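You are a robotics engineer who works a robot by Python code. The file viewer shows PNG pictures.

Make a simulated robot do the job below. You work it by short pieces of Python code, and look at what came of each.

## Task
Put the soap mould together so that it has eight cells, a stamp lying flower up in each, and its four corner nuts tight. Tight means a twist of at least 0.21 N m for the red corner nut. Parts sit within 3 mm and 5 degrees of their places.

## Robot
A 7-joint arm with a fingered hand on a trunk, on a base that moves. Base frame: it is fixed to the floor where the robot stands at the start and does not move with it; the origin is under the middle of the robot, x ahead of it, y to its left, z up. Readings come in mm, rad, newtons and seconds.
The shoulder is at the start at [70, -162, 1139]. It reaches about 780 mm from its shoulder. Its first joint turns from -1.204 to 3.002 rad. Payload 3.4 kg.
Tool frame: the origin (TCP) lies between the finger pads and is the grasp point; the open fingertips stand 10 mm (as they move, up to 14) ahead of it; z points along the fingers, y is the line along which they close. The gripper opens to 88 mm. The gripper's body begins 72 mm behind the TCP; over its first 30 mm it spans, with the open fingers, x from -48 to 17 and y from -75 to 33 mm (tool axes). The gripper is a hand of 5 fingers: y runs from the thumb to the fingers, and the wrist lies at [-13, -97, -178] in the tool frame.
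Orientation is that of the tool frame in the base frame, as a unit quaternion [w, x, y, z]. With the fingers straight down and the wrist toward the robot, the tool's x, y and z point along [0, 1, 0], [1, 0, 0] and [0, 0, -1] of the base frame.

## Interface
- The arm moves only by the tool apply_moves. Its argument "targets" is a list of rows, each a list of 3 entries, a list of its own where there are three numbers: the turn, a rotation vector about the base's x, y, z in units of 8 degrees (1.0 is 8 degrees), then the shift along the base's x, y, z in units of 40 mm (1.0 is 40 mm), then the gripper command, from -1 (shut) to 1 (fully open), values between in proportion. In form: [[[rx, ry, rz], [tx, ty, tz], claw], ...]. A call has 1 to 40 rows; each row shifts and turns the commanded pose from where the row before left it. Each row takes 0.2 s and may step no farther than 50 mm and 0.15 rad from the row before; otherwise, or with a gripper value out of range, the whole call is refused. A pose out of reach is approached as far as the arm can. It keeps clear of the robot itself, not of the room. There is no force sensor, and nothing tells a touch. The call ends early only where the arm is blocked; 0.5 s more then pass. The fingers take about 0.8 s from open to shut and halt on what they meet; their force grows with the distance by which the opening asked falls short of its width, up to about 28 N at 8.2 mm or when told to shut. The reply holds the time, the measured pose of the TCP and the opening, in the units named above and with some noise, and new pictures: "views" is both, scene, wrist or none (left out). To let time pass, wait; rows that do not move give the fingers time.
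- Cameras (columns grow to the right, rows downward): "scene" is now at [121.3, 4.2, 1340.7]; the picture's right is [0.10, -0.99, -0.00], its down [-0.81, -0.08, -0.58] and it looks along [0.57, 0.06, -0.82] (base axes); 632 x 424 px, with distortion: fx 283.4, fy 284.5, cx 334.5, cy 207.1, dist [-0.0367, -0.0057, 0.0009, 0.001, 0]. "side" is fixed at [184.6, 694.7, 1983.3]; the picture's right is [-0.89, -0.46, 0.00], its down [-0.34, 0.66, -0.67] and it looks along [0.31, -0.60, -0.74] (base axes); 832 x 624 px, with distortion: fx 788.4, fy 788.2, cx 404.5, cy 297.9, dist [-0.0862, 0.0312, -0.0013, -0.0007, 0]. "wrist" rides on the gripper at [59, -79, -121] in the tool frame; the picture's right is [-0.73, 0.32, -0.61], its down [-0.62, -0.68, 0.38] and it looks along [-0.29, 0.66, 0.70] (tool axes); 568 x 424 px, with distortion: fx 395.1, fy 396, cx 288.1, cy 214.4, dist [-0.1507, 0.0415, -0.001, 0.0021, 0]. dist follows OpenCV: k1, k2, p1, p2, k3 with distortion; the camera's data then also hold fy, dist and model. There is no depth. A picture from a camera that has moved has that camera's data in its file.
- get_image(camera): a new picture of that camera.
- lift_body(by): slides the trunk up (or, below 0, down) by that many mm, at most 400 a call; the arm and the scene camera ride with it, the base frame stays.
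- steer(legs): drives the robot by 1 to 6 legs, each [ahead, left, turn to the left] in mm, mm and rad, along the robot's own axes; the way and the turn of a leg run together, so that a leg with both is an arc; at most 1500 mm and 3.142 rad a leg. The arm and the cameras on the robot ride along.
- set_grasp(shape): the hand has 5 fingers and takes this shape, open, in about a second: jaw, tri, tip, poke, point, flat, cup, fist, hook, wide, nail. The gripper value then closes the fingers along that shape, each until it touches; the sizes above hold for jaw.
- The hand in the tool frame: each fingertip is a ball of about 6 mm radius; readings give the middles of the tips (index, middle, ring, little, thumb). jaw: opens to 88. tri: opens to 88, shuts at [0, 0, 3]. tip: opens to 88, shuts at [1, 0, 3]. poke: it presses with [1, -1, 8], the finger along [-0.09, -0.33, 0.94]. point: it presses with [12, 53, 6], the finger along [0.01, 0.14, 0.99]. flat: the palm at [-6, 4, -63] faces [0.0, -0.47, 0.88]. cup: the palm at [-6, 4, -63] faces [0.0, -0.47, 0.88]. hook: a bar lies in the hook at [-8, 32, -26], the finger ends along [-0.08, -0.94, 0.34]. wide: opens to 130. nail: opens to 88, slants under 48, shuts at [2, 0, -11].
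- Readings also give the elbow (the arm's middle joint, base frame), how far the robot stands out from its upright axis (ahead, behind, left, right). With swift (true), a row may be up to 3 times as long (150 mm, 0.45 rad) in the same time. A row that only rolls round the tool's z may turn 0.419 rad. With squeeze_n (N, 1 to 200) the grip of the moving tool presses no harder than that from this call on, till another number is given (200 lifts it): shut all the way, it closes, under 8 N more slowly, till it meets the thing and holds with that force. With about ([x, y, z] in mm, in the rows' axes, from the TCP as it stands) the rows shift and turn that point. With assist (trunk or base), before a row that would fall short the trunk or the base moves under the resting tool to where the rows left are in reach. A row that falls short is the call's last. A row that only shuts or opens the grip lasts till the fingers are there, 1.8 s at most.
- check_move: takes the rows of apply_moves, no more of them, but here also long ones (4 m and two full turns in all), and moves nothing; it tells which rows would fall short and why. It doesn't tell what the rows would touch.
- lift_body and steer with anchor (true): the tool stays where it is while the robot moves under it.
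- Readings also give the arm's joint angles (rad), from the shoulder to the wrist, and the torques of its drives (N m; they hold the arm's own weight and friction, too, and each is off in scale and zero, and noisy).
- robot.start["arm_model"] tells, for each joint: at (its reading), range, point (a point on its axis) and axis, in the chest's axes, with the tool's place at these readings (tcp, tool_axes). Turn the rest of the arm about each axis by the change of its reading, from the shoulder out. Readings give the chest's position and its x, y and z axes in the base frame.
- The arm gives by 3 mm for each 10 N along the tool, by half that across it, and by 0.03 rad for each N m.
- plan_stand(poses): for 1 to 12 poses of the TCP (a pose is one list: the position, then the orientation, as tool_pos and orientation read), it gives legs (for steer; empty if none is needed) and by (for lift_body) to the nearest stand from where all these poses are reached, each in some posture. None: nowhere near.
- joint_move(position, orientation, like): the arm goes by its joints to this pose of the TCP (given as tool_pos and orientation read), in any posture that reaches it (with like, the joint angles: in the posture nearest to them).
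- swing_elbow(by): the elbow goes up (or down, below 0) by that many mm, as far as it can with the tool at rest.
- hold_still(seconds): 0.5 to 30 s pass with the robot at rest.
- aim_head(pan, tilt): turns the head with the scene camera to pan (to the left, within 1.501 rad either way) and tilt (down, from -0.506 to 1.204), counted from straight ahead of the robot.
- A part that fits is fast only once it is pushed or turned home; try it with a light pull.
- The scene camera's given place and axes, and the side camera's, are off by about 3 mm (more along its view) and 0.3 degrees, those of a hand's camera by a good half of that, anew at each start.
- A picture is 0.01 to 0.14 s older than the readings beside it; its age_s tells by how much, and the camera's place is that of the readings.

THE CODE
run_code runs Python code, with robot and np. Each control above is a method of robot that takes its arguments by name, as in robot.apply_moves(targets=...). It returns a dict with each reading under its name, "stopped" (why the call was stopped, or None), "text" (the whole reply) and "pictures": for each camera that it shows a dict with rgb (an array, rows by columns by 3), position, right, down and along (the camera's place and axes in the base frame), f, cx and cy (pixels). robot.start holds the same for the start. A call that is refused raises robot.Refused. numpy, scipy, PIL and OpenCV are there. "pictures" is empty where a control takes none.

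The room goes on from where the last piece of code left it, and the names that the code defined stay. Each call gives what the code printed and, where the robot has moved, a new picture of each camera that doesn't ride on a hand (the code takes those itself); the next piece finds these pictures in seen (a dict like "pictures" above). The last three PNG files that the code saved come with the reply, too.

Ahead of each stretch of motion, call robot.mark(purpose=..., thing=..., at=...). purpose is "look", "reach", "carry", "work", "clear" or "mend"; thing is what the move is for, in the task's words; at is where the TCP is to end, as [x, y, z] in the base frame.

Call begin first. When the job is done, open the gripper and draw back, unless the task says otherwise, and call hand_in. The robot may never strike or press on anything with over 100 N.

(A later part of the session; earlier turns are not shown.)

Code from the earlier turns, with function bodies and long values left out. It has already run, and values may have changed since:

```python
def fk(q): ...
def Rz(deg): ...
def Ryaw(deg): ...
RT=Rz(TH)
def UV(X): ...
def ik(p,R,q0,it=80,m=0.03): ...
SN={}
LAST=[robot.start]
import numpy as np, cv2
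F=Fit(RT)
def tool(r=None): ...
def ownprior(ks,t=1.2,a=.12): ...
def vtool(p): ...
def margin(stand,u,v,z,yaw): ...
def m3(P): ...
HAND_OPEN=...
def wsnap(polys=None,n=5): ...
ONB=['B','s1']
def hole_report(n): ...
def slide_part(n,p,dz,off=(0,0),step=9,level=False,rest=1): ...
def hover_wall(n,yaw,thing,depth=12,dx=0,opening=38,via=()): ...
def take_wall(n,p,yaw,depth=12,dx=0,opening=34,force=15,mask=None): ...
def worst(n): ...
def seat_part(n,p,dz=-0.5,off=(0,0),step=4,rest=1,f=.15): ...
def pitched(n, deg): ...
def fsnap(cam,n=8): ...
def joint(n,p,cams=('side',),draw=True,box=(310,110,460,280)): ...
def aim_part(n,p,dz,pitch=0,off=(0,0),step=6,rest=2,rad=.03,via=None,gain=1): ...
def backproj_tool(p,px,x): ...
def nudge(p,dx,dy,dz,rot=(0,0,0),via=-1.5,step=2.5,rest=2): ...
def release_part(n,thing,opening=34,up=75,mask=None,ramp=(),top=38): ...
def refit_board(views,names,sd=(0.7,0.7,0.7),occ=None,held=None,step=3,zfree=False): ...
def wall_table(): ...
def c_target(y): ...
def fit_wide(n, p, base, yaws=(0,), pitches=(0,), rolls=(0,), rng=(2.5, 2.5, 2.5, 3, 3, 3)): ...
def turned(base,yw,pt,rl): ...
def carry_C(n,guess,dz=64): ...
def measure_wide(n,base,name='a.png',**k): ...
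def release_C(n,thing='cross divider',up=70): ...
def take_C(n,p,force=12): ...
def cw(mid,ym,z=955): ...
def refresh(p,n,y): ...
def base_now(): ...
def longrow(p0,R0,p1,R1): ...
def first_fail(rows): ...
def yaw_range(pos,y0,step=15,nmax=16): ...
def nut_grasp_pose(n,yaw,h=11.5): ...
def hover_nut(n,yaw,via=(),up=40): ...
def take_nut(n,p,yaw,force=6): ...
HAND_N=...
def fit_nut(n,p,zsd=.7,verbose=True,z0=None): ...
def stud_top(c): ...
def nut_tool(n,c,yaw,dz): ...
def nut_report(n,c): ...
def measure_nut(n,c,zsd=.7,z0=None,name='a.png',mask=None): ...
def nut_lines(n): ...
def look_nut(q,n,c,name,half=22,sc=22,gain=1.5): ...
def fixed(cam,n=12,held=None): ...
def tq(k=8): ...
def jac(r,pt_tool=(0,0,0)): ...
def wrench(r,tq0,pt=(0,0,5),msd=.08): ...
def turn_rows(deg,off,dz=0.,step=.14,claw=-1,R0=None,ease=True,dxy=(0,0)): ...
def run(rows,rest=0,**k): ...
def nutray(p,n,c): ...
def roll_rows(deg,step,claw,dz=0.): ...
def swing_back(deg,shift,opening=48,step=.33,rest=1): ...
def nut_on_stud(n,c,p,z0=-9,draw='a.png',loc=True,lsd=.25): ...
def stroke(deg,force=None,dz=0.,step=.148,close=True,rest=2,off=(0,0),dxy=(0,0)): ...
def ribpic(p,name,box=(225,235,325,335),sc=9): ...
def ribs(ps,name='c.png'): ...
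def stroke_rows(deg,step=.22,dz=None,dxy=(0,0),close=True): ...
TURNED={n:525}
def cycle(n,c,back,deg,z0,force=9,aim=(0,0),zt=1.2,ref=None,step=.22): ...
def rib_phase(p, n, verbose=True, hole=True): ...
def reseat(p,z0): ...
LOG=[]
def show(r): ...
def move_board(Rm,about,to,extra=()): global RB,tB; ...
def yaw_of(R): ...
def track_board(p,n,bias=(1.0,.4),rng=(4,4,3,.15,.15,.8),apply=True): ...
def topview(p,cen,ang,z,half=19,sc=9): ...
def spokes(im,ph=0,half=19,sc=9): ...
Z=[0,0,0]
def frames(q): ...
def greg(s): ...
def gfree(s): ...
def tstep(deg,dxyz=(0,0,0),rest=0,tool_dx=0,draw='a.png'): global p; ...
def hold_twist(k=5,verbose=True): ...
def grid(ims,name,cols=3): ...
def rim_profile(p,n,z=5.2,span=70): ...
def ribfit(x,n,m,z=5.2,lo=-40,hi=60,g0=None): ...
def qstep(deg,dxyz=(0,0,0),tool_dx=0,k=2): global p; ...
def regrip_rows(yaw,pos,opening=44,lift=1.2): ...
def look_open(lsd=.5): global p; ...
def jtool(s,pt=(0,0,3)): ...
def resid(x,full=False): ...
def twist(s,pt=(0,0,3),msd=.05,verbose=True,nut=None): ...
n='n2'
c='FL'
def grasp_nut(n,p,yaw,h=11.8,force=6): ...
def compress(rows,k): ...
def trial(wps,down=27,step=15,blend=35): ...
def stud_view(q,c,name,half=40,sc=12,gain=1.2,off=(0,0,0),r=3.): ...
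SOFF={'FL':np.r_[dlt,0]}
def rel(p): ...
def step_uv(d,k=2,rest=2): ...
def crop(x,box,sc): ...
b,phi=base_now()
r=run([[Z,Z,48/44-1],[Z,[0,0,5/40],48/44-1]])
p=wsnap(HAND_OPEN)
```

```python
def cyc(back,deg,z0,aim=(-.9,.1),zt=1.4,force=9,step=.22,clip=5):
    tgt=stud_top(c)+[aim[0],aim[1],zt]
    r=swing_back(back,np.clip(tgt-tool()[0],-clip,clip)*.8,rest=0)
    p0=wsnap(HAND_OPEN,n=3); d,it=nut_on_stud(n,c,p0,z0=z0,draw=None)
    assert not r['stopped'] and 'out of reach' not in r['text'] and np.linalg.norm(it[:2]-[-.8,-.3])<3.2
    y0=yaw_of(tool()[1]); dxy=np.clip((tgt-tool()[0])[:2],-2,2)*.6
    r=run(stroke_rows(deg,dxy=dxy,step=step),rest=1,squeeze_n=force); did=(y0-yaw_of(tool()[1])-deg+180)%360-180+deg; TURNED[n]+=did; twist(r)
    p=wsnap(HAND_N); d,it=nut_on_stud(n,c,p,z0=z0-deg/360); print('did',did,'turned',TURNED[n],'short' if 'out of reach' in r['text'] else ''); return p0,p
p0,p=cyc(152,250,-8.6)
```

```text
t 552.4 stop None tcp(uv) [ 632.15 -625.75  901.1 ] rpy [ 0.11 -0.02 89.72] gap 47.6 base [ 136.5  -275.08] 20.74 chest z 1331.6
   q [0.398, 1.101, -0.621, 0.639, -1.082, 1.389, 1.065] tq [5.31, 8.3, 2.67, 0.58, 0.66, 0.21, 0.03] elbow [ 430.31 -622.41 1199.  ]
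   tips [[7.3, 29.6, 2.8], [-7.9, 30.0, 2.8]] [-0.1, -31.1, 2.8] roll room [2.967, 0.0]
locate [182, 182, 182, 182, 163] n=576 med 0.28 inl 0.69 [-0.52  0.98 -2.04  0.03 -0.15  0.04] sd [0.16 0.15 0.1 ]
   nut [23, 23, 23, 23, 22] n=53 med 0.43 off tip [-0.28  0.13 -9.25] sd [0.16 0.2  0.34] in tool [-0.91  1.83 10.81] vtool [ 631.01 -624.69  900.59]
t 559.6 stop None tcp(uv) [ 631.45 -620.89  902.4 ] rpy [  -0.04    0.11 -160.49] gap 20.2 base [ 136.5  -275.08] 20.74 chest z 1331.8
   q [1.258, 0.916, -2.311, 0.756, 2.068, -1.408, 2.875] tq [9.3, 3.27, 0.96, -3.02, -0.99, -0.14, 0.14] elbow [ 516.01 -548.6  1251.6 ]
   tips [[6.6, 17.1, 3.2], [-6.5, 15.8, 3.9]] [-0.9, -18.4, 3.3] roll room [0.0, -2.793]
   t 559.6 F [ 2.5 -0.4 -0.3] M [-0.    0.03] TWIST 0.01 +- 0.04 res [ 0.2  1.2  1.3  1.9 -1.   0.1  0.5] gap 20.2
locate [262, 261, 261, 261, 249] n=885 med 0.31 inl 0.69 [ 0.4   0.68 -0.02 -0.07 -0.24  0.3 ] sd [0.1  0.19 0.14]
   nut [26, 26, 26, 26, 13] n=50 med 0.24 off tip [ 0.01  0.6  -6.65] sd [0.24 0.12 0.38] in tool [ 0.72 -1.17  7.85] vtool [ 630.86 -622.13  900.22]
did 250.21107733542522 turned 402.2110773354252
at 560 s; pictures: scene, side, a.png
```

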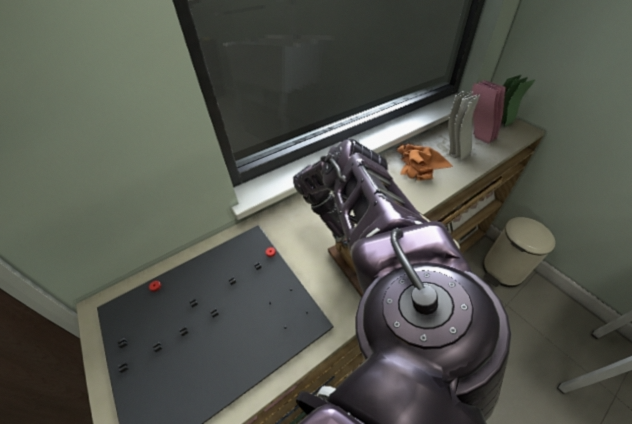

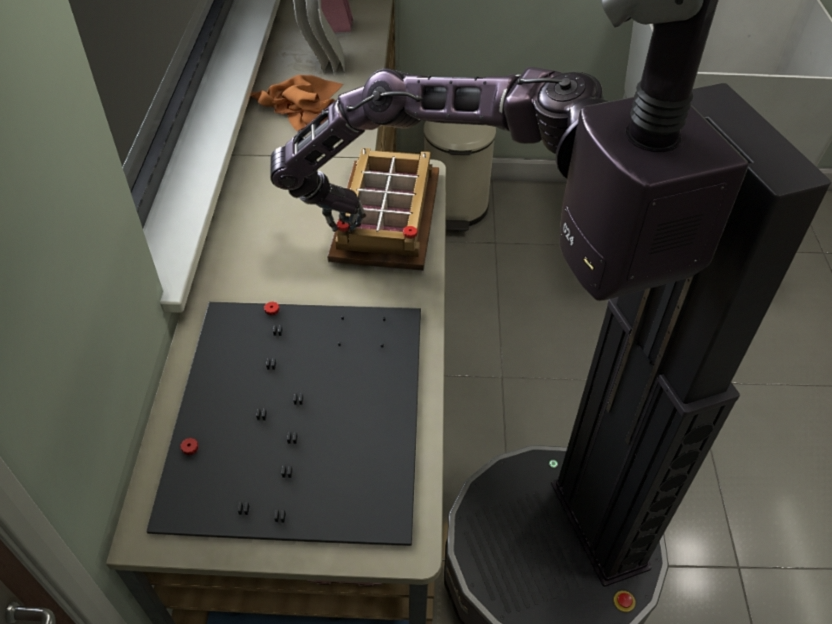

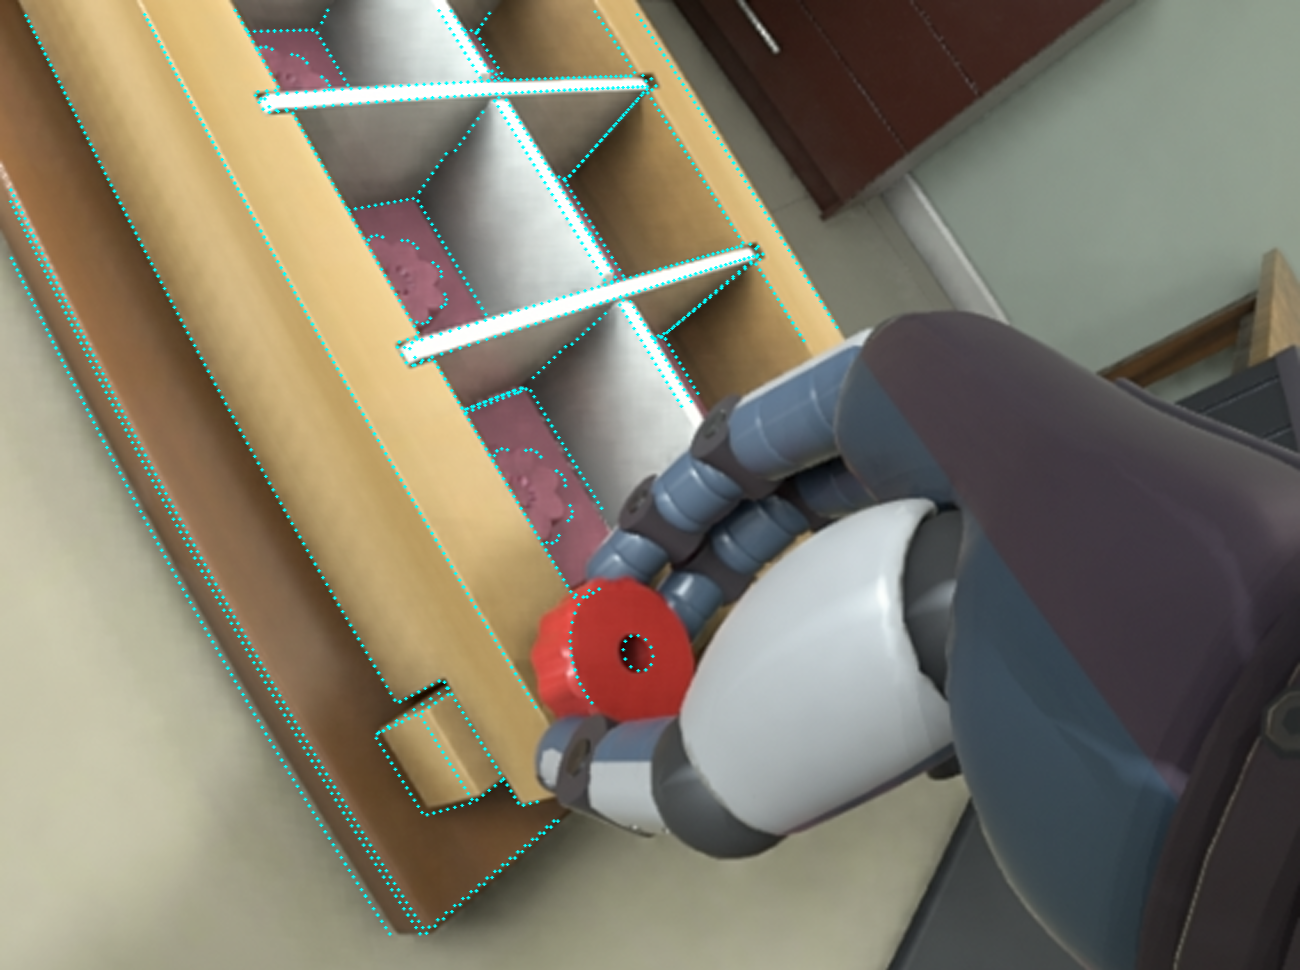

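```python
r=robot.hold_still(seconds=.5) if False else None
qs=fixed('side',held=n)
G1=dict(F.G)
names=['B','L1','L2','S1','S2','D','C1','C2','C3']
views=[SN['w216'],SN['w220'],p0,p,qs]+[SN[k] for k in list(SN)[-7:] if k.startswith('w') and SN[k] is not p and SN[k] is not p0 and abs(yaw_of(vtool(SN[k])[1])+62)<3]
print([v['own'] for v in views])
free=[];pr={}
for s in names:
    for k,d in zip(('.u','.v','.a'),(1,1,.3)): free.append(s+k); pr[s+k]=(F.G[s+k],d)
for v in views: free+=v['ks']; pr.update(ownprior(v['ks'],1.0,.08) if v['cam']=='wrist' else ownprior(v['ks'],1.5,.02))
F.solve([(v,[x for x in ONB],ONB+[n]) for v in views],free,rads=(3,2,1.3),prior=pr,verbose=True,step=3)
for s in names: print(s,[round(F.G[s+k]-G1[s+k],2) for k in('.u','.v','.a')])
for v in views[:4]+views[5:]: print(v['own'],np.array([F.G[k] for k in v['ks']]),vtool(v)[0]-UV(v['state']['tool_pos']))
RB,tB=F.pose('B'); print(stud_top(c))
for v in (views[5],p0,p):
    nut_on_stud(n,c,v,z0=-9,loc=False,draw=None); nut_on_stud(n,c,v,z0=-9,loc=False,lsd=3)
```

```text
side 938 med|r| 0.31 inl 0.79
[ 0.95  0.21 -0.88  0.   -0.    0.01]
['w216', 'w220', 'w226', 'w227', 'f228', 'w224', 'w225']
   wrist 900 med|r| 0.18 inl 0.81
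   wrist 899 med|r| 0.21 inl 0.80
   wrist 803 med|r| 0.20 inl 0.83
   wrist 1438 med|r| 0.20 inl 0.81
   side 626 med|r| 0.27 inl 0.81
   wrist 417 med|r| 0.19 inl 0.87
   wrist 387 med|r| 0.20 inl 0.90
B [-1.17, 0.44, 0.05]
L1 [-0.43, 0.24, -0.07]
L2 [-1.62, 0.4, -0.3]
S1 [-0.35, -0.26, 0.0]
S2 [-1.48, 0.33, -0.16]
D [-0.3, -0.43, 0.11]
C1 [1.62, 0.25, -0.89]
C2 [-0.14, 0.55, -0.65]
C3 [-0.22, 0.33, 0.01]
w216 [ 0.31  0.6  -1.05 -0.    0.03  0.08] [-0.44 -0.22 -0.89]
w220 [-1.03  0.46 -0.32  0.04  0.07  0.07] [-0.74 -0.41 -1.32]
w226 [-0.46  0.63 -1.5   0.11  0.03  0.06] [-1.51  0.9  -0.05]
w227 [ 0.48  0.18  0.34  0.07 -0.21  0.13] [-0.5  -1.14 -1.69]
w224 [0.68 1.04 0.54 0.01 0.05 0.13] [0.31 0.62 0.99]
w225 [ 2.4   0.99  0.24 -0.02 -0.08  0.03] [0.91 0.11 0.52]
[ 630.9  -622.49  899.02]
   nut [44, 44, 44, 44, 44] n=68 med 0.19 off tip [-0.16 -0.05 -8.89] sd [0.09 0.22 0.29] in tool [-0.49 -0.71 10.86] vtool [ 631.51 -622.92  900.99]
   nut [46, 46, 46, 46, 46] n=67 med 0.17 off tip [-0.19 -0.33 -9.25] sd [0.1  0.51 0.61] in tool [-0.67 -0.49 11.22] vtool [ 631.51 -622.92  900.99]
   nut [32, 30, 29, 28, 28] n=55 med 0.33 off tip [ 0.05  0.04 -8.2 ] sd [0.15 0.21 0.32] in tool [-0.34  2.37 10.24] vtool [ 630.64 -624.85  901.05]
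   nut [46, 46, 46, 46, 30] n=68 med 0.16 off tip [  0.97   2.45 -11.06] sd [0.26 0.34 0.52] in tool [-1.48  4.68 13.1 ] vtool [ 630.64 -624.85  901.05]
   nut [32, 32, 32, 32, 32] n=58 med 0.28 off tip [-0.01  0.53 -8.27] sd [0.23 0.12 0.36] in tool [-0.07  0.04  9.95] vtool [ 630.95 -622.03  900.71]
   nut [40, 40, 40, 40, 40] n=58 med 0.15 off tip [ -1.51   0.93 -10.38] sd [0.6  0.18 0.77] in tool [-1.06  1.25 12.06] vtool [ 630.95 -622.03  900.71]
at 560 s; pictures: a.png
```

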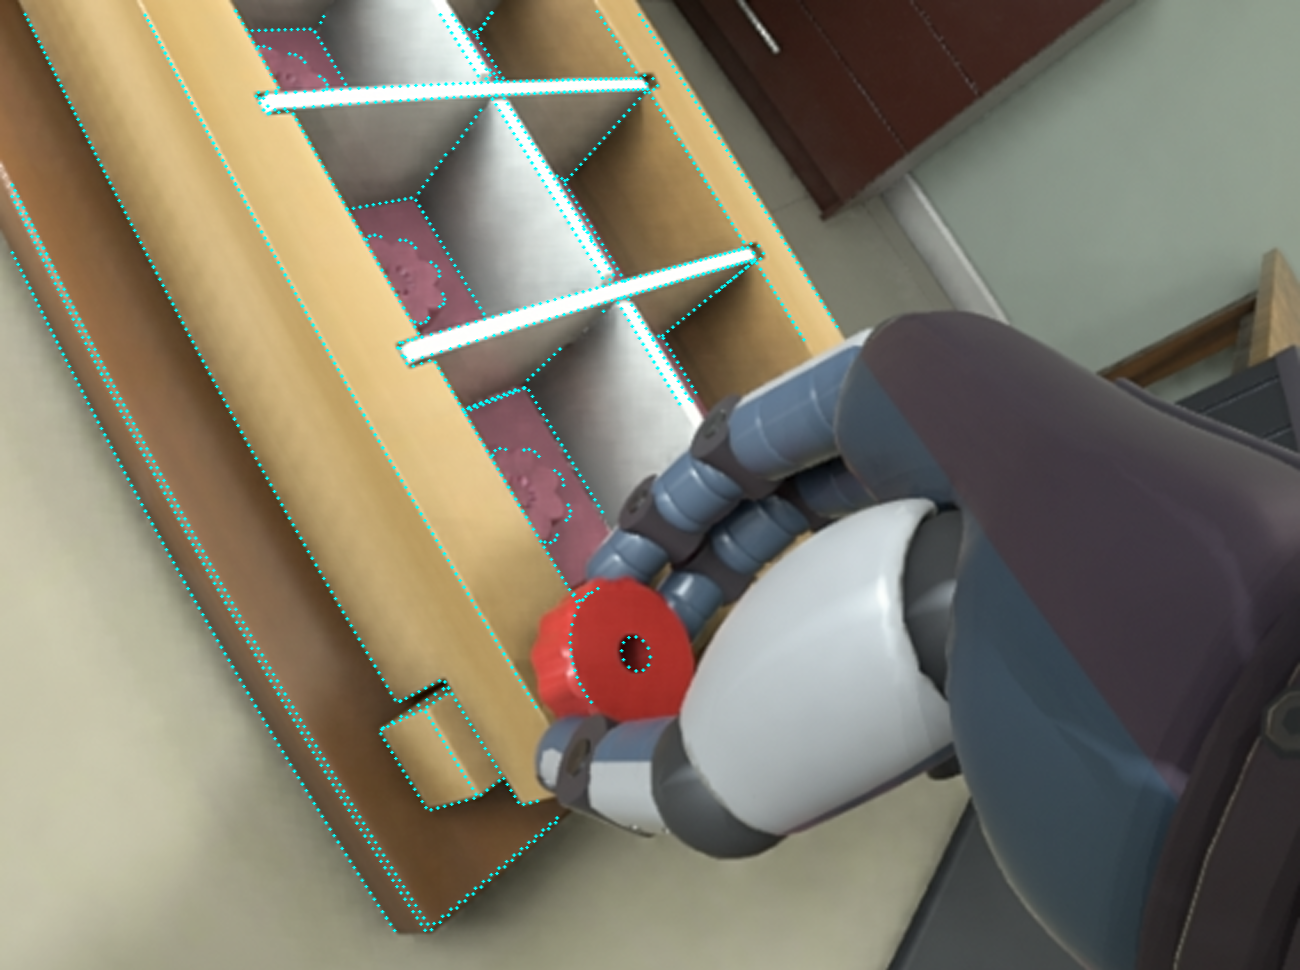

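```python
SOFF['FL']=np.zeros(3)
p0,p=cyc(250,250,-9.1,aim=(.5,.3),zt=1.8,clip=1.5)
```

```text
would fall short: row 12 (row 12: joint 7 at its end (1 is at the shoulder); short by 1.0 mm and 0.314 rad; another posture of the arm reaches the last pose; with assist the robot looks for a place from which the rows are in reach)
fingertips at the last pose, as now bent (base frame): [[822.0, -285.0, 897.0], [835.0, -280.0, 896.0], [857.0, -292.0, 955.0], [866.0, -289.0, 959.0], [844.0, -313.0, 897.0]]
Traceback (most recent call last):
  File "code263", line 2, in <module>
    p0,p=cyc(250,250,-9.1,aim=(.5,.3),zt=1.8,clip=1.5)
         ~~~^^^^^^^^^^^^^^^^^^^^^^^^^^^^^^^^^^^^^^^^^^
  File "code261", line 3, in cyc
    r=swing_back(back,np.clip(tgt-tool()[0],-clip,clip)*.8,rest=0)
  File "code187", line 6, in swing_back
    return run(rows,rest=rest)
  File "code184", line 9, in run
    if 'every row is in reach' not in ck['text']: print(ck['text']); raise RuntimeError('out of reach')
                                                                     ^^^^^^^^^^^^^^^^^^^^^^^^^^^^^^^^^^
RuntimeError: out of reach
at 560 s; pictures: scene, side
```

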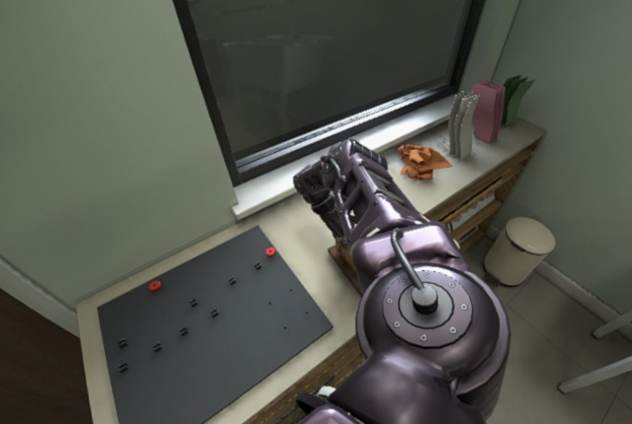

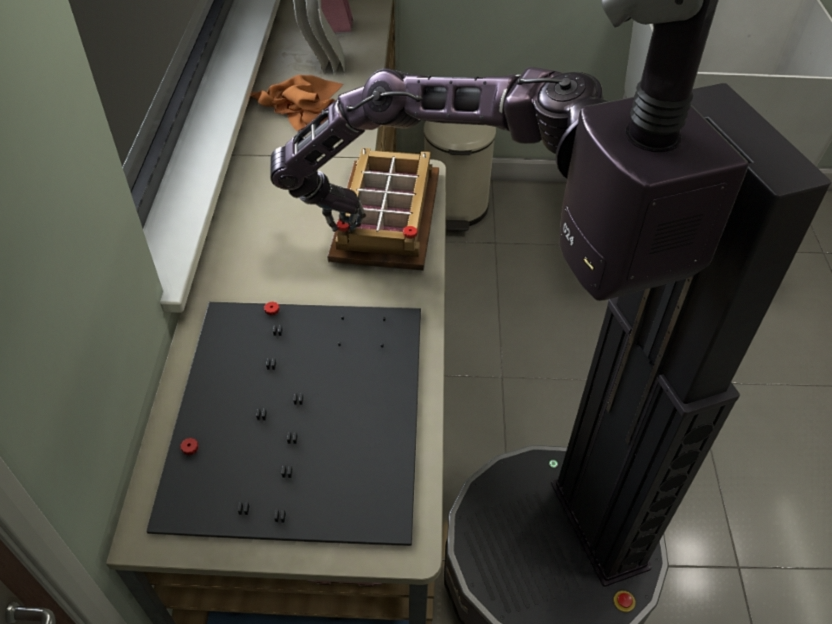

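```python
def back_rows(deg,shift=(0,0,0),opening=48,step=.33):
    cl=opening/44-1; a1=np.degrees(.14)
    rows=[[[0,0,0],[0,0,0],cl],[[0,0,a1/8],(RT@np.array(shift,float)/40).tolist(),cl]]
    left=np.radians(deg-a1)-.2-.1; k=int(np.ceil(left/step)); ang=[left/k]*k+[.2,.1]
    return rows+[[[0,0,float(np.degrees(a)/8)],[0,0,0],cl] for a in ang]
for st in (.41,.37,.33,.3,.27,.24,.22,.2,.17,.145):
    rows=back_rows(250,step=st); k,why=first_fail(rows); print(st,len(rows),k,None if k is None else round(-160.5+sum(x[0][2]*8 for x in rows[:k-1])),why)
# wrist path by my own model
def follow(q,pos,y0,y1,dz,n=50):
    b,phi=base_now(); out=[]
    for y in np.linspace(y0,y1,n):
        P_=Rz(-phi)@np.array([pos[0]-b[0],pos[1]-b[1],pos[2]-1139-dz]); q,ok=ik(P_,Ryaw(y-phi),q,m=.02); out.append((round(y),ok,q.round(2)))
    return out
for o in follow(np.array(LAST[0]['joint angles']),tool()[0],-160,90,192,26): print(o)
```

```text
0.41 14 10 5 (row 10: the arm can't take that pose from this posture; sho
0.37 15 None None 
0.33 16 12 16 (row 12: joint 7 at its end (1 is at the shoulder); short by
0.3 18 13 8 (row 13: joint 7 at its end (1 is at the shoulder); short by
0.27 19 14 12 (row 14: joint 7 at its end (1 is at the shoulder); short by
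0.24 21 15 6 (row 15: the arm can't take that pose from this posture; sho
0.22 22 16 10 (row 16: joint 7 at its end (1 is at the shoulder); short by
0.2 24 18 16 (row 18: joint 7 at its end (1 is at the shoulder); short by
0.17 28 21 16 (row 21: joint 7 at its end (1 is at the shoulder); short by
0.145 32 24 16 (row 24: joint 7 at its end (1 is at the shoulder); short by
(-160, True, array([ 1.27,  0.89, -2.39,  0.73,  2.13, -1.39,  2.85]))
(-150, True, array([ 1.34,  0.91, -2.44,  0.88,  2.02, -1.32,  2.82]))
(-140, True, array([ 1.4 ,  0.93, -2.49,  1.  ,  1.9 , -1.25,  2.8 ]))
(-130, True, array([ 1.45,  0.95, -2.54,  1.12,  1.77, -1.19,  2.78]))
(-120, True, array([ 1.48,  0.98, -2.55,  1.23,  1.61, -1.16,  2.77]))
(-110, True, array([ 1.5 ,  1.02, -2.55,  1.33,  1.45, -1.13,  2.75]))
(-100, True, array([ 1.51,  1.06, -2.55,  1.42,  1.28, -1.11,  2.72]))
(-90, True, array([ 1.52,  1.1 , -2.55,  1.5 ,  1.11, -1.08,  2.68]))
(-80, True, array([ 1.53,  1.15, -2.55,  1.57,  0.95, -1.06,  2.63]))
(-70, True, array([ 1.53,  1.2 , -2.55,  1.63,  0.79, -1.02,  2.57]))
(-60, True, array([ 1.53,  1.25, -2.55,  1.67,  0.64, -0.97,  2.49]))
(-50, True, array([ 1.52,  1.31, -2.55,  1.69,  0.5 , -0.9 ,  2.41]))
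(-40, True, array([ 1.52,  1.36, -2.55,  1.7 ,  0.37, -0.82,  2.32]))
(-30, True, array([ 1.52,  1.4 , -2.54,  1.7 ,  0.24, -0.71,  2.23]))
(-20, True, array([ 1.52,  1.44, -2.55,  1.68,  0.12, -0.58,  2.16]))
(-10, True, array([ 1.51,  1.47, -2.54,  1.64, -0.02, -0.44,  2.12]))
(0, True, array([ 1.48,  1.49, -2.51,  1.59, -0.2 , -0.29,  2.14]))
(10, True, array([ 1.33,  1.5 , -2.35,  1.53, -0.59, -0.15,  2.36]))
(20, True, array([-0.43,  1.44, -0.39,  1.45, -1.1 ,  0.11,  2.56]))
(30, True, array([-0.5 ,  1.32, -0.15,  1.37, -1.  ,  0.35,  2.19]))
(40, True, array([-0.41,  1.24, -0.09,  1.27, -1.02,  0.58,  1.97]))
(50, True, array([-0.29,  1.19, -0.1 ,  1.16, -1.03,  0.78,  1.77]))
(60, True, array([-0.15,  1.16, -0.15,  1.05, -1.06,  0.96,  1.6 ]))
(70, True, array([ 0.01,  1.12, -0.22,  0.92, -1.11,  1.14,  1.44]))
(80, True, array([ 0.17,  1.09, -0.29,  0.79, -1.18,  1.3 ,  1.27]))
(90, True, array([ 0.39,  1.09, -0.6 ,  0.63, -1.1 ,  1.39,  1.06]))
at 560 s; pictures: scene, side
```

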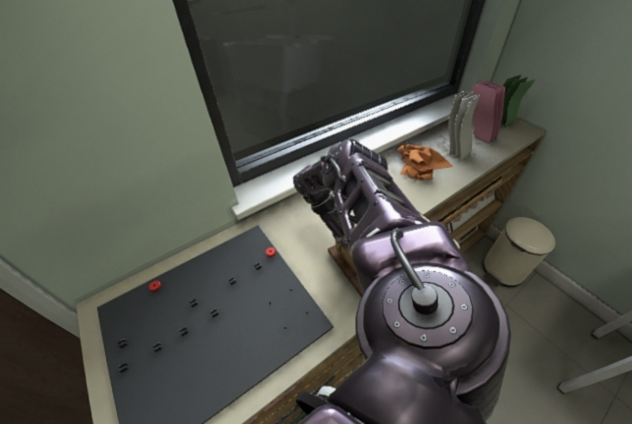

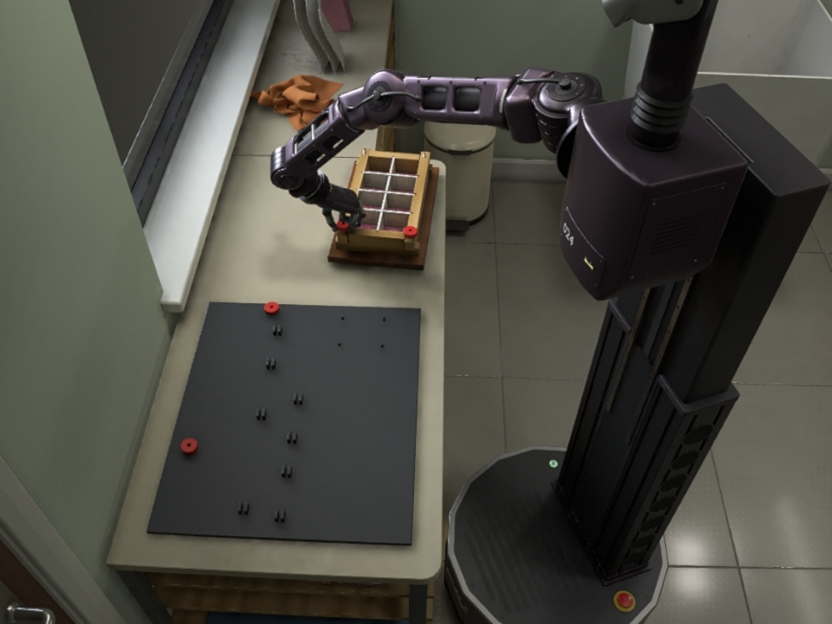

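```python
cl=48/44-1
def rr(deg,k): return [[[0,0,deg/k/8],Z,cl]]*k
for mid in (60,100,130):
  for nz in (0,3,8):
    rows=rr(mid,int(np.ceil(mid/20)))+[[Z,Z,cl]]*nz+rr(250-mid,int(np.ceil((250-mid)/15))); k,why=first_fail(rows); print(mid,nz,len(rows),k,None if k is None else round(-160.5+sum(x[0][2]*8 for x in rows[:k-1])),why)
for st in np.arange(.34,.415,.01):
    for deg in (240,250):
        rows=back_rows(deg,step=st); k,why=first_fail(rows); print(round(st,2),deg,len(rows),k,None if k is None else round(-160.5+sum(x[0][2]*8 for x in rows[:k-1])),why)
print(robot.check_move(targets=back_rows(250,step=.37))['text'])
```

```text
60 0 16 12 16 (row 12: joint 7 at its end (1 is at the shoulder); short by
60 3 19 15 16 (row 15: joint 7 at its end (1 is at the shoulder); short by
60 8 24 20 16 (row 20: joint 7 at its end (1 is at the shoulder); short by
100 0 15 11 14 (row 11: the arm can't take that pose from this posture; sho
100 3 18 14 14 (row 14: the arm can't take that pose from this posture; sho
100 8 23 19 14 (row 19: the arm can't take that pose from this posture; sho
130 0 15 11 14 (row 11: the arm can't take that pose from this posture; sho
130 3 18 14 14 (row 14: the arm can't take that pose from this posture; sho
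130 8 23 19 14 (row 19: the arm can't take that pose from this posture; sho
0.34 240 16 12 9 (row 12: the arm can't take that pose from this posture; sho
0.34 250 16 12 16 (row 12: joint 7 at its end (1 is at the shoulder); short by
0.35 240 15 11 4 (row 11: joint 7 at its end (1 is at the shoulder); short by
0.35 250 16 12 16 (row 12: joint 7 at its end (1 is at the shoulder); short by
0.36 240 15 11 4 (row 11: joint 7 at its end (1 is at the shoulder); short by
0.36 250 15 None None 
0.37 240 15 11 4 (row 11: joint 7 at its end (1 is at the shoulder); short by
0.37 250 15 None None 
0.38 240 14 10 -2 (row 10: the arm can't take that pose from this posture; sho
0.38 250 15 None None 
0.39 240 14 10 -2 (row 10: the arm can't take that pose from this posture; sho
0.39 250 15 None None 
0.4 240 14 10 -2 (row 10: the arm can't take that pose from this posture; sho
0.4 250 14 10 5 (row 10: the arm can't take that pose from this posture; sho
0.41 240 14 10 -2 (row 10: the arm can't take that pose from this posture; sho
0.41 250 14 10 5 (row 10: the arm can't take that pose from this posture; sho
every row is in reach
fingertips at the last pose, as now bent (base frame): [[822.0, -284.0, 898.0], [835.0, -279.0, 897.0], [857.0, -290.0, 957.0], [865.0, -288.0, 961.0], [844.0, -312.0, 898.0]]
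at 560 s; pictures: scene, side
```

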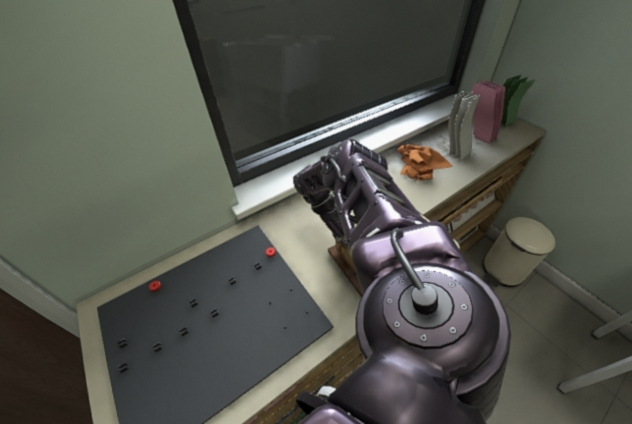

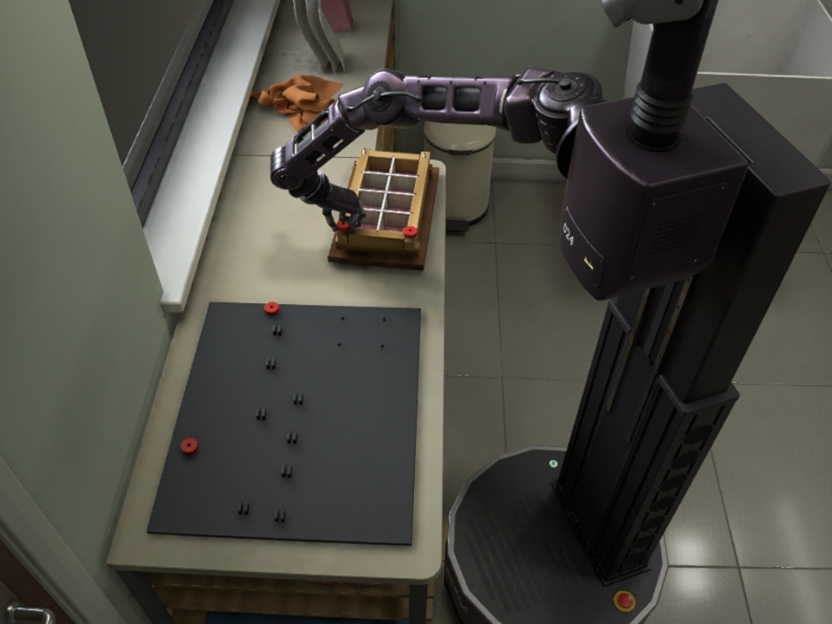

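```python
last=None
for x in LOG:
    t,R=tool(x)
    if np.linalg.norm(t[:2]-[498,-620])<8 and 895<t[2]<935 and x['time']<480:
        q=np.array(x['joint angles']); y=yaw_of(R)
        if last is None or abs((y-last+180)%360-180)>8 or np.abs(q-ql).max()>.5:
            print(x['time'],round(y),q.round(2),'dz',round(t[2]-fk(q)[0][2]-1139),x['finger_gap'])
            last=y; ql=q
```

```text
465.5 -78 [ 1.15  1.55 -2.16  2.12  0.54 -1.35  2.76] dz 164 16.0
472.4 -5 [ 0.98  1.8  -2.16  2.03 -0.43 -0.55  2.23] dz 163 44.3
at 560 s; pictures: none, as the robot has not moved
```

```python
last=None
for x in LOG:
    t,R=tool(x)
    if np.linalg.norm(t[:2]-[498,-620])<25 and 890<t[2]<935 and x['time']<520:
        q=np.array(x['joint angles']); y=yaw_of(R)
        if last is None or abs((y-last+180)%360-180)>12 or np.abs(q-ql).max()>.5:
            print(x['time'],round(y),q.round(2),'dz',round(t[2]-fk(q)[0][2]-1139),x['finger_gap'],t.round(1))
            last=y; ql=q
print(len(LOG),LOG[0]['time'])
```

```text
465.5 -78 [ 1.15  1.55 -2.16  2.12  0.54 -1.35  2.76] dz 164 16.0 [ 494.8 -623.3  899.2]
471.2 -6 [ 0.98  1.78 -2.18  2.02 -0.44 -0.58  2.25] dz 163 44.8 [ 501.9 -628.1  897.2]
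476.8 -20 [ 0.97  1.72 -2.14  2.13 -0.19 -0.84  2.26] dz 165 17.7 [ 508.2 -607.1  901. ]
478.4 -36 [ 0.99  1.66 -2.12  2.16  0.02 -1.05  2.38] dz 165 15.8 [ 508.4 -607.5  900.9]
487.8 -6 [ 0.92  1.75 -2.11  2.07 -0.39 -0.64  2.22] dz 164 42.0 [ 506.5 -608.7  898.9]
493.3 -23 [ 0.92  1.7  -2.09  2.13 -0.14 -0.88  2.29] dz 165 18.1 [ 508.2 -608.1  899.7]
498.6 -5 [ 0.95  1.75 -2.13  2.08 -0.37 -0.64  2.19] dz 165 44.3 [ 509.  -603.   900.9]
503.0 -23 [ 0.96  1.69 -2.11  2.13 -0.13 -0.9   2.27] dz 163 8.9 [ 514.1 -604.3  899. ]
509.0 -5 [ 0.97  1.79 -2.18  2.1  -0.43 -0.64  2.22] dz 164 44.6 [ 493.8 -606.4  903.4]
512.0 -27 [ 0.98  1.7  -2.17  2.17 -0.14 -0.95  2.34] dz 163 17.4 [ 498.2 -602.9  898.9]
62 465.5
at 560 s; pictures: none, as the robot has not moved
```

```python
for deg in (150,155,160):
    rows=back_rows(deg)+stroke_rows(deg); print(deg,len(rows),first_fail(rows))
p0,p=cyc(153,153,-9.1,aim=(.5,.3),zt=1.8,clip=1.5)
```

```text
150 26 (None, '')
155 27 (None, '')
160 28 (None, '')
t 563.1 stop None tcp(uv) [ 629.45 -623.27  900.7 ] rpy [-0.23  0.12 -7.12] gap 47.3 base [ 136.5  -275.08] 20.74 chest z 1329.7
   q [1.173, 1.513, -2.157, 1.641, 0.021, -0.403, 1.974] tq [3.37, 3.46, 2.91, -0.04, -0.34, -0.05, 0.05] elbow [ 395.99 -676.35 1297.3 ]
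   tips [[7.0, 28.6, 3.8], [-7.0, 29.6, 2.9]] [0.0, -31.8, 1.6] roll room [2.793, -0.175]
locate [131, 131, 131, 131, 96] n=426 med 0.25 inl 0.84 [ 0.31  2.05  0.1  -0.08 -0.   -0.06] sd [0.25 0.16 0.16]
   nut [56, 56, 56, 56, 56] n=82 med 0.14 off tip [ 0.24  0.09 -9.41] sd [0.18 0.16 0.3 ] in tool [ 0.61  1.12 10.42] vtool [ 629.97 -622.85  900.04]
t 568.0 stop None tcp(uv) [ 630.28 -620.56  900.4 ] rpy [  -0.36   -0.03 -160.38] gap 20.7 base [ 136.5  -275.08] 20.74 chest z 1330.6
   q [1.255, 0.901, -2.332, 0.733, 2.094, -1.412, 2.861] tq [10.8, 2.3, 0.97, -4.13, -0.83, 0.24, 0.1] elbow [ 518.77 -544.37 1246.8 ]
   tips [[6.1, 15.7, 3.1], [-7.1, 15.3, 3.4]] [-0.2, -18.3, 2.2] roll room [0.0, -2.793]
   t 568.0 F [ 3.2 -3.  -0.3] M [ 0.01 -0.01] TWIST 0.02 +- 0.04 res [ 0.9 -0.6 -2.  -0.5  0.8  0.2 -0.3] gap 20.7
locate [347, 347, 347, 346, 345] n=1043 med 0.20 inl 0.82 [-0.21  0.43 -0.62  0.03 -0.24  0.24] sd [0.09 0.17 0.11]
   nut [34, 34, 34, 34, 34] n=57 med 0.26 off tip [-0.04  0.42 -8.72] sd [0.23 0.12 0.34] in tool [ 0.87 -0.21  8.56] vtool [ 630.41 -621.37  898.87]
did 153.26243137072856 turned 555.4735087061538
at 568 s; pictures: scene, side, a.png
```

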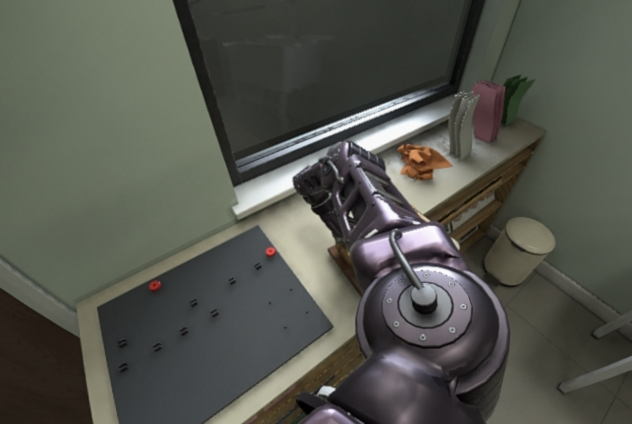

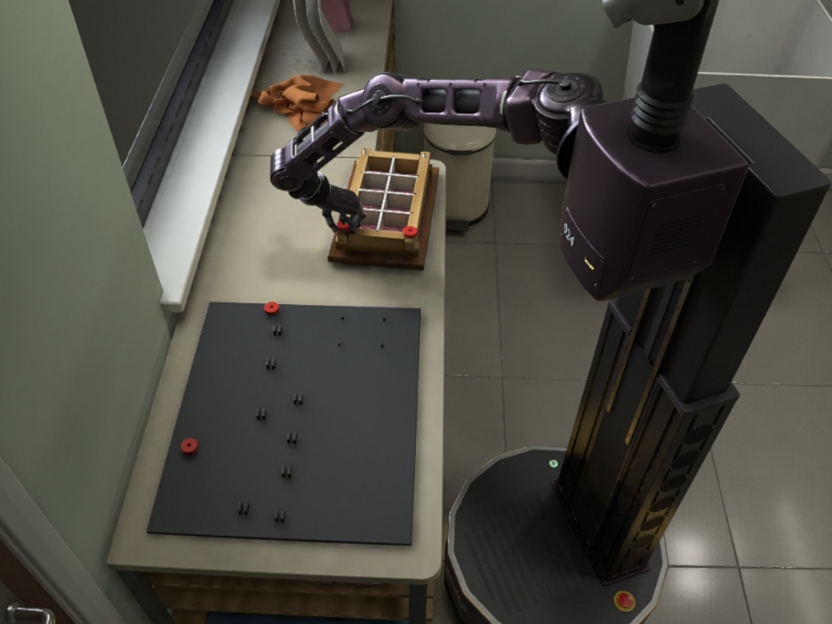

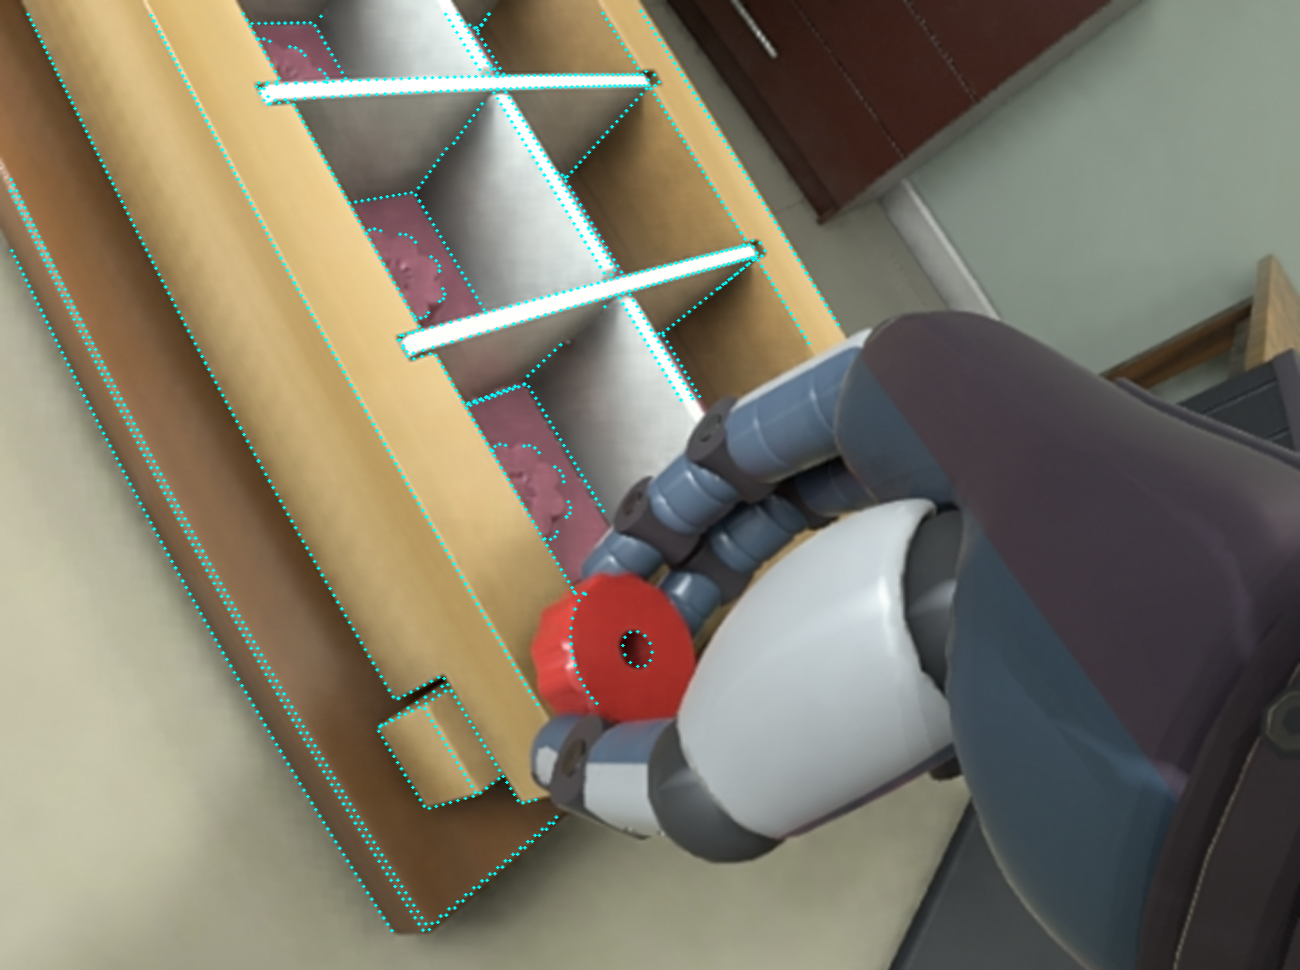

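```python
def cyc(back,deg,z0,aim=(.3,-.3),zt=1.8,force=9,step=.22,clip=1.5,g=.5):
    tgt=stud_top(c)+[aim[0],aim[1],zt]
    r=swing_back(back,np.clip(tgt-tool()[0],-clip,clip)*g,rest=0)
    p0=wsnap(HAND_OPEN,n=3); d,it=nut_on_stud(n,c,p0,z0=z0,draw=None)
    assert not r['stopped'] and 'out of reach' not in r['text'] and np.linalg.norm(it[:2]-[-.8,-.3])<3.4
    y0=yaw_of(tool()[1]); dxy=np.clip((tgt-tool()[0])[:2],-2,2)*.3
    r=run(stroke_rows(deg,dxy=dxy,step=step),rest=1,squeeze_n=force); did=(y0-yaw_of(tool()[1])-deg+180)%360-180+deg; TURNED[n]+=did; w=twist(r)
    p=wsnap(HAND_N); d,it=nut_on_stud(n,c,p,z0=z0-deg/360); print('did %.0f turned %.0f'%(did,TURNED[n]),'short' if 'out of reach' in r['text'] else '')
    assert 'out of reach' not in r['text'] and np.linalg.norm(w[:2])<6.5 and w[5]<.09
    return p0,p
for back,deg in ((155,150),(150,150),(150,150)):
    p0,p=cyc(back,deg,-8.3-TURNED[n]/360)
```

```text
t 571.5 stop None tcp(uv) [ 631.99 -622.8   898.7 ] rpy [-0.2   0.28 -5.31] gap 47.5 base [ 136.5  -275.08] 20.74 chest z 1330.5
   q [1.155, 1.503, -2.147, 1.618, -0.003, -0.372, 1.977] tq [3.54, 3.05, 2.7, -0.55, -0.32, -0.03, 0.06] elbow [ 397.88 -673.26 1295.7 ]
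   tips [[6.8, 29.8, 2.9], [-7.0, 30.2, 2.9]] [0.3, -30.8, 1.9] roll room [2.793, -0.175]
locate [120, 120, 120, 120, 119] n=412 med 0.31 inl 0.82 [-0.38  0.9   1.43 -0.08  0.03 -0.12] sd [0.26 0.17 0.17]
   nut [53, 53, 53, 53, 53] n=73 med 0.17 off tip [ 0.25  0.13 -9.83] sd [0.18 0.17 0.31] in tool [-0.75  0.15 10.42] vtool [ 631.14 -621.6   899.61]
t 576.2 stop None tcp(uv) [ 632.04 -621.5   900.  ] rpy [  -0.28   -0.23 -155.34] gap 19.5 base [ 136.5  -275.08] 20.74 chest z 1330.8
   q [1.244, 0.937, -2.231, 0.808, 1.943, -1.414, 2.866] tq [10.29, 2.13, 1.95, -3.31, -0.52, -0.28, 0.06] elbow [ 517.05 -552.51 1248.4 ]
   tips [[7.5, 16.7, 3.9], [-8.1, 15.6, 3.3]] [0.9, -16.9, 3.1] roll room [0.175, -2.793]
   t 576.2 F [ 0.9 -1.7 -3.6] M [-0.01 -0.01] TWIST 0.00 +- 0.04 res [-1.5 -0.8  1.  -1.5  0.1 -0.4 -0.2] gap 19.5
locate [322, 322, 322, 321, 238] n=1049 med 0.21 inl 0.81 [-0.39  1.   -0.79  0.08 -0.25  0.46] sd [0.1  0.18 0.12]
   nut [34, 34, 34, 34, 34] n=53 med 0.18 off tip [-0.06  0.5  -9.13] sd [0.24 0.11 0.35] in tool [-0.13  0.46  9.24] vtool [ 631.36 -621.94  899.13]
did 150 turned 706 
t 579.8 stop None tcp(uv) [ 630.75 -624.98  899.6 ] rpy [-0.29  0.22 -4.99] gap 48.3 base [ 136.5  -275.08] 20.74 chest z 1330.9
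   q [1.121, 1.511, -2.107, 1.618, 0.005, -0.367, 1.96] tq [3.65, 3.6, 2.8, -0.71, -0.16, -0.15, 0.07] elbow [ 396.29 -674.28 1300.1 ]
   tips [[8.2, 29.8, 4.3], [-8.0, 30.3, 3.9]] [0.1, -30.9, 2.7] roll room [2.793, -0.175]
locate [127, 126, 126, 125, 118] n=450 med 0.28 inl 0.71 [-0.56  1.07 -0.02 -0.07  0.05  0.03] sd [0.25 0.16 0.17]
   nut [59, 59, 59, 59, 59] n=86 med 0.18 off tip [  0.28   0.12 -10.25] sd [0.17 0.16 0.3 ] in tool [ 1.33  0.76 11.68] vtool [ 630.37 -623.61  900.46]
t 584.5 stop None tcp(uv) [ 629.92 -620.84  899.2 ] rpy [  -0.72   -0.02 -155.7 ] gap 17.1 base [ 136.5  -275.08] 20.74 chest z 1332.3
   q [1.234, 0.935, -2.229, 0.799, 1.955, -1.408, 2.857] tq [9.7, 2.58, 1.59, -4.29, -1.37, 0.26, 0.11] elbow [ 513.77 -553.62 1247.8 ]
   tips [[8.0, 14.9, 3.8], [-7.5, 12.5, 3.7]] [0.0, -19.0, 3.0] roll room [0.175, -2.793]
   t 584.5 F [ 4.6 -2.8 -0. ] M [-0.01 -0.  ] TWIST -0.04 +- 0.04 res [-1.9 -1.1  1.6 -1.4 -0.3 -0.5 -0.1] gap 17.1
locate [350, 350, 350, 348, 348] n=1055 med 0.20 inl 0.80 [ 0.42  0.34 -0.73  0.02 -0.16  0.2 ] sd [0.09 0.17 0.12]
   nut [34, 34, 33, 33, 29] n=62 med 0.24 off tip [-0.09  0.53 -9.57] sd [0.23 0.11 0.34] in tool [ 1.51 -1.25  9.34] vtool [ 629.1  -621.18  898.8 ]
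did 151 turned 856 
t 588.1 stop None tcp(uv) [ 631.84 -625.94  898.9 ] rpy [-0.48  0.08 -5.15] gap 48.0 base [ 136.5  -275.08] 20.74 chest z 1332.2
   q [1.1, 1.503, -2.093, 1.611, -0.01, -0.37, 1.979] tq [3.47, 3.69, 3.01, -0.46, -0.31, -0.04, 0.06] elbow [ 398.89 -670.86 1299.2 ]
   tips [[7.1, 30.3, 3.3], [-7.4, 29.8, 3.4]] [-0.4, -31.5, 2.1] roll room [2.793, -0.175]
locate [128, 128, 127, 126, 70] n=450 med 0.30 inl 0.76 [ 0.42  2.8   0.25  0.    0.01 -0.14] sd [0.25 0.16 0.17]
   nut [62, 62, 62, 62, 62] n=86 med 0.13 off tip [  0.32   0.15 -10.71] sd [0.17 0.16 0.3 ] in tool [ 0.85  0.29 11.79] vtool [ 630.91 -623.12  900.11]
t 592.8 stop None tcp(uv) [ 630.29 -619.58  898.4 ] rpy [  -0.36   -0.01 -154.98] gap 20.1 base [ 136.5  -275.08] 20.74 chest z 1332.1
   q [1.229, 0.934, -2.217, 0.799, 1.939, -1.41, 2.859] tq [10.23, 2.96, 1.43, -4.73, -1.66, 0.23, 0.14] elbow [ 513.62 -551.12 1247.6 ]
   tips [[7.2, 16.1, 3.1], [-7.8, 14.1, 3.1]] [0.1, -18.2, 1.6] roll room [0.175, -2.793]
   t 592.8 F [ 5.5 -2.7 -1.1] M [-0.01 -0.  ] TWIST -0.04 +- 0.04 res [-1.4 -1.1  1.  -1.4 -0.1 -0.4 -0.1] gap 20.1
locate [331, 331, 331, 331, 330] n=1058 med 0.23 inl 0.79 [-1.2   1.16 -1.08  0.05 -0.14  0.25] sd [0.09 0.18 0.12]
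   nut [33, 33, 33, 33, 17] n=55 med 0.22 off tip [-0.09  0.48 -9.88] sd [0.24 0.11 0.35] in tool [1.68 0.02 9.85] vtool [ 630.14 -620.53  899.  ]
did 150 turned 1006
at 593 s; pictures: scene, side, a.png
```

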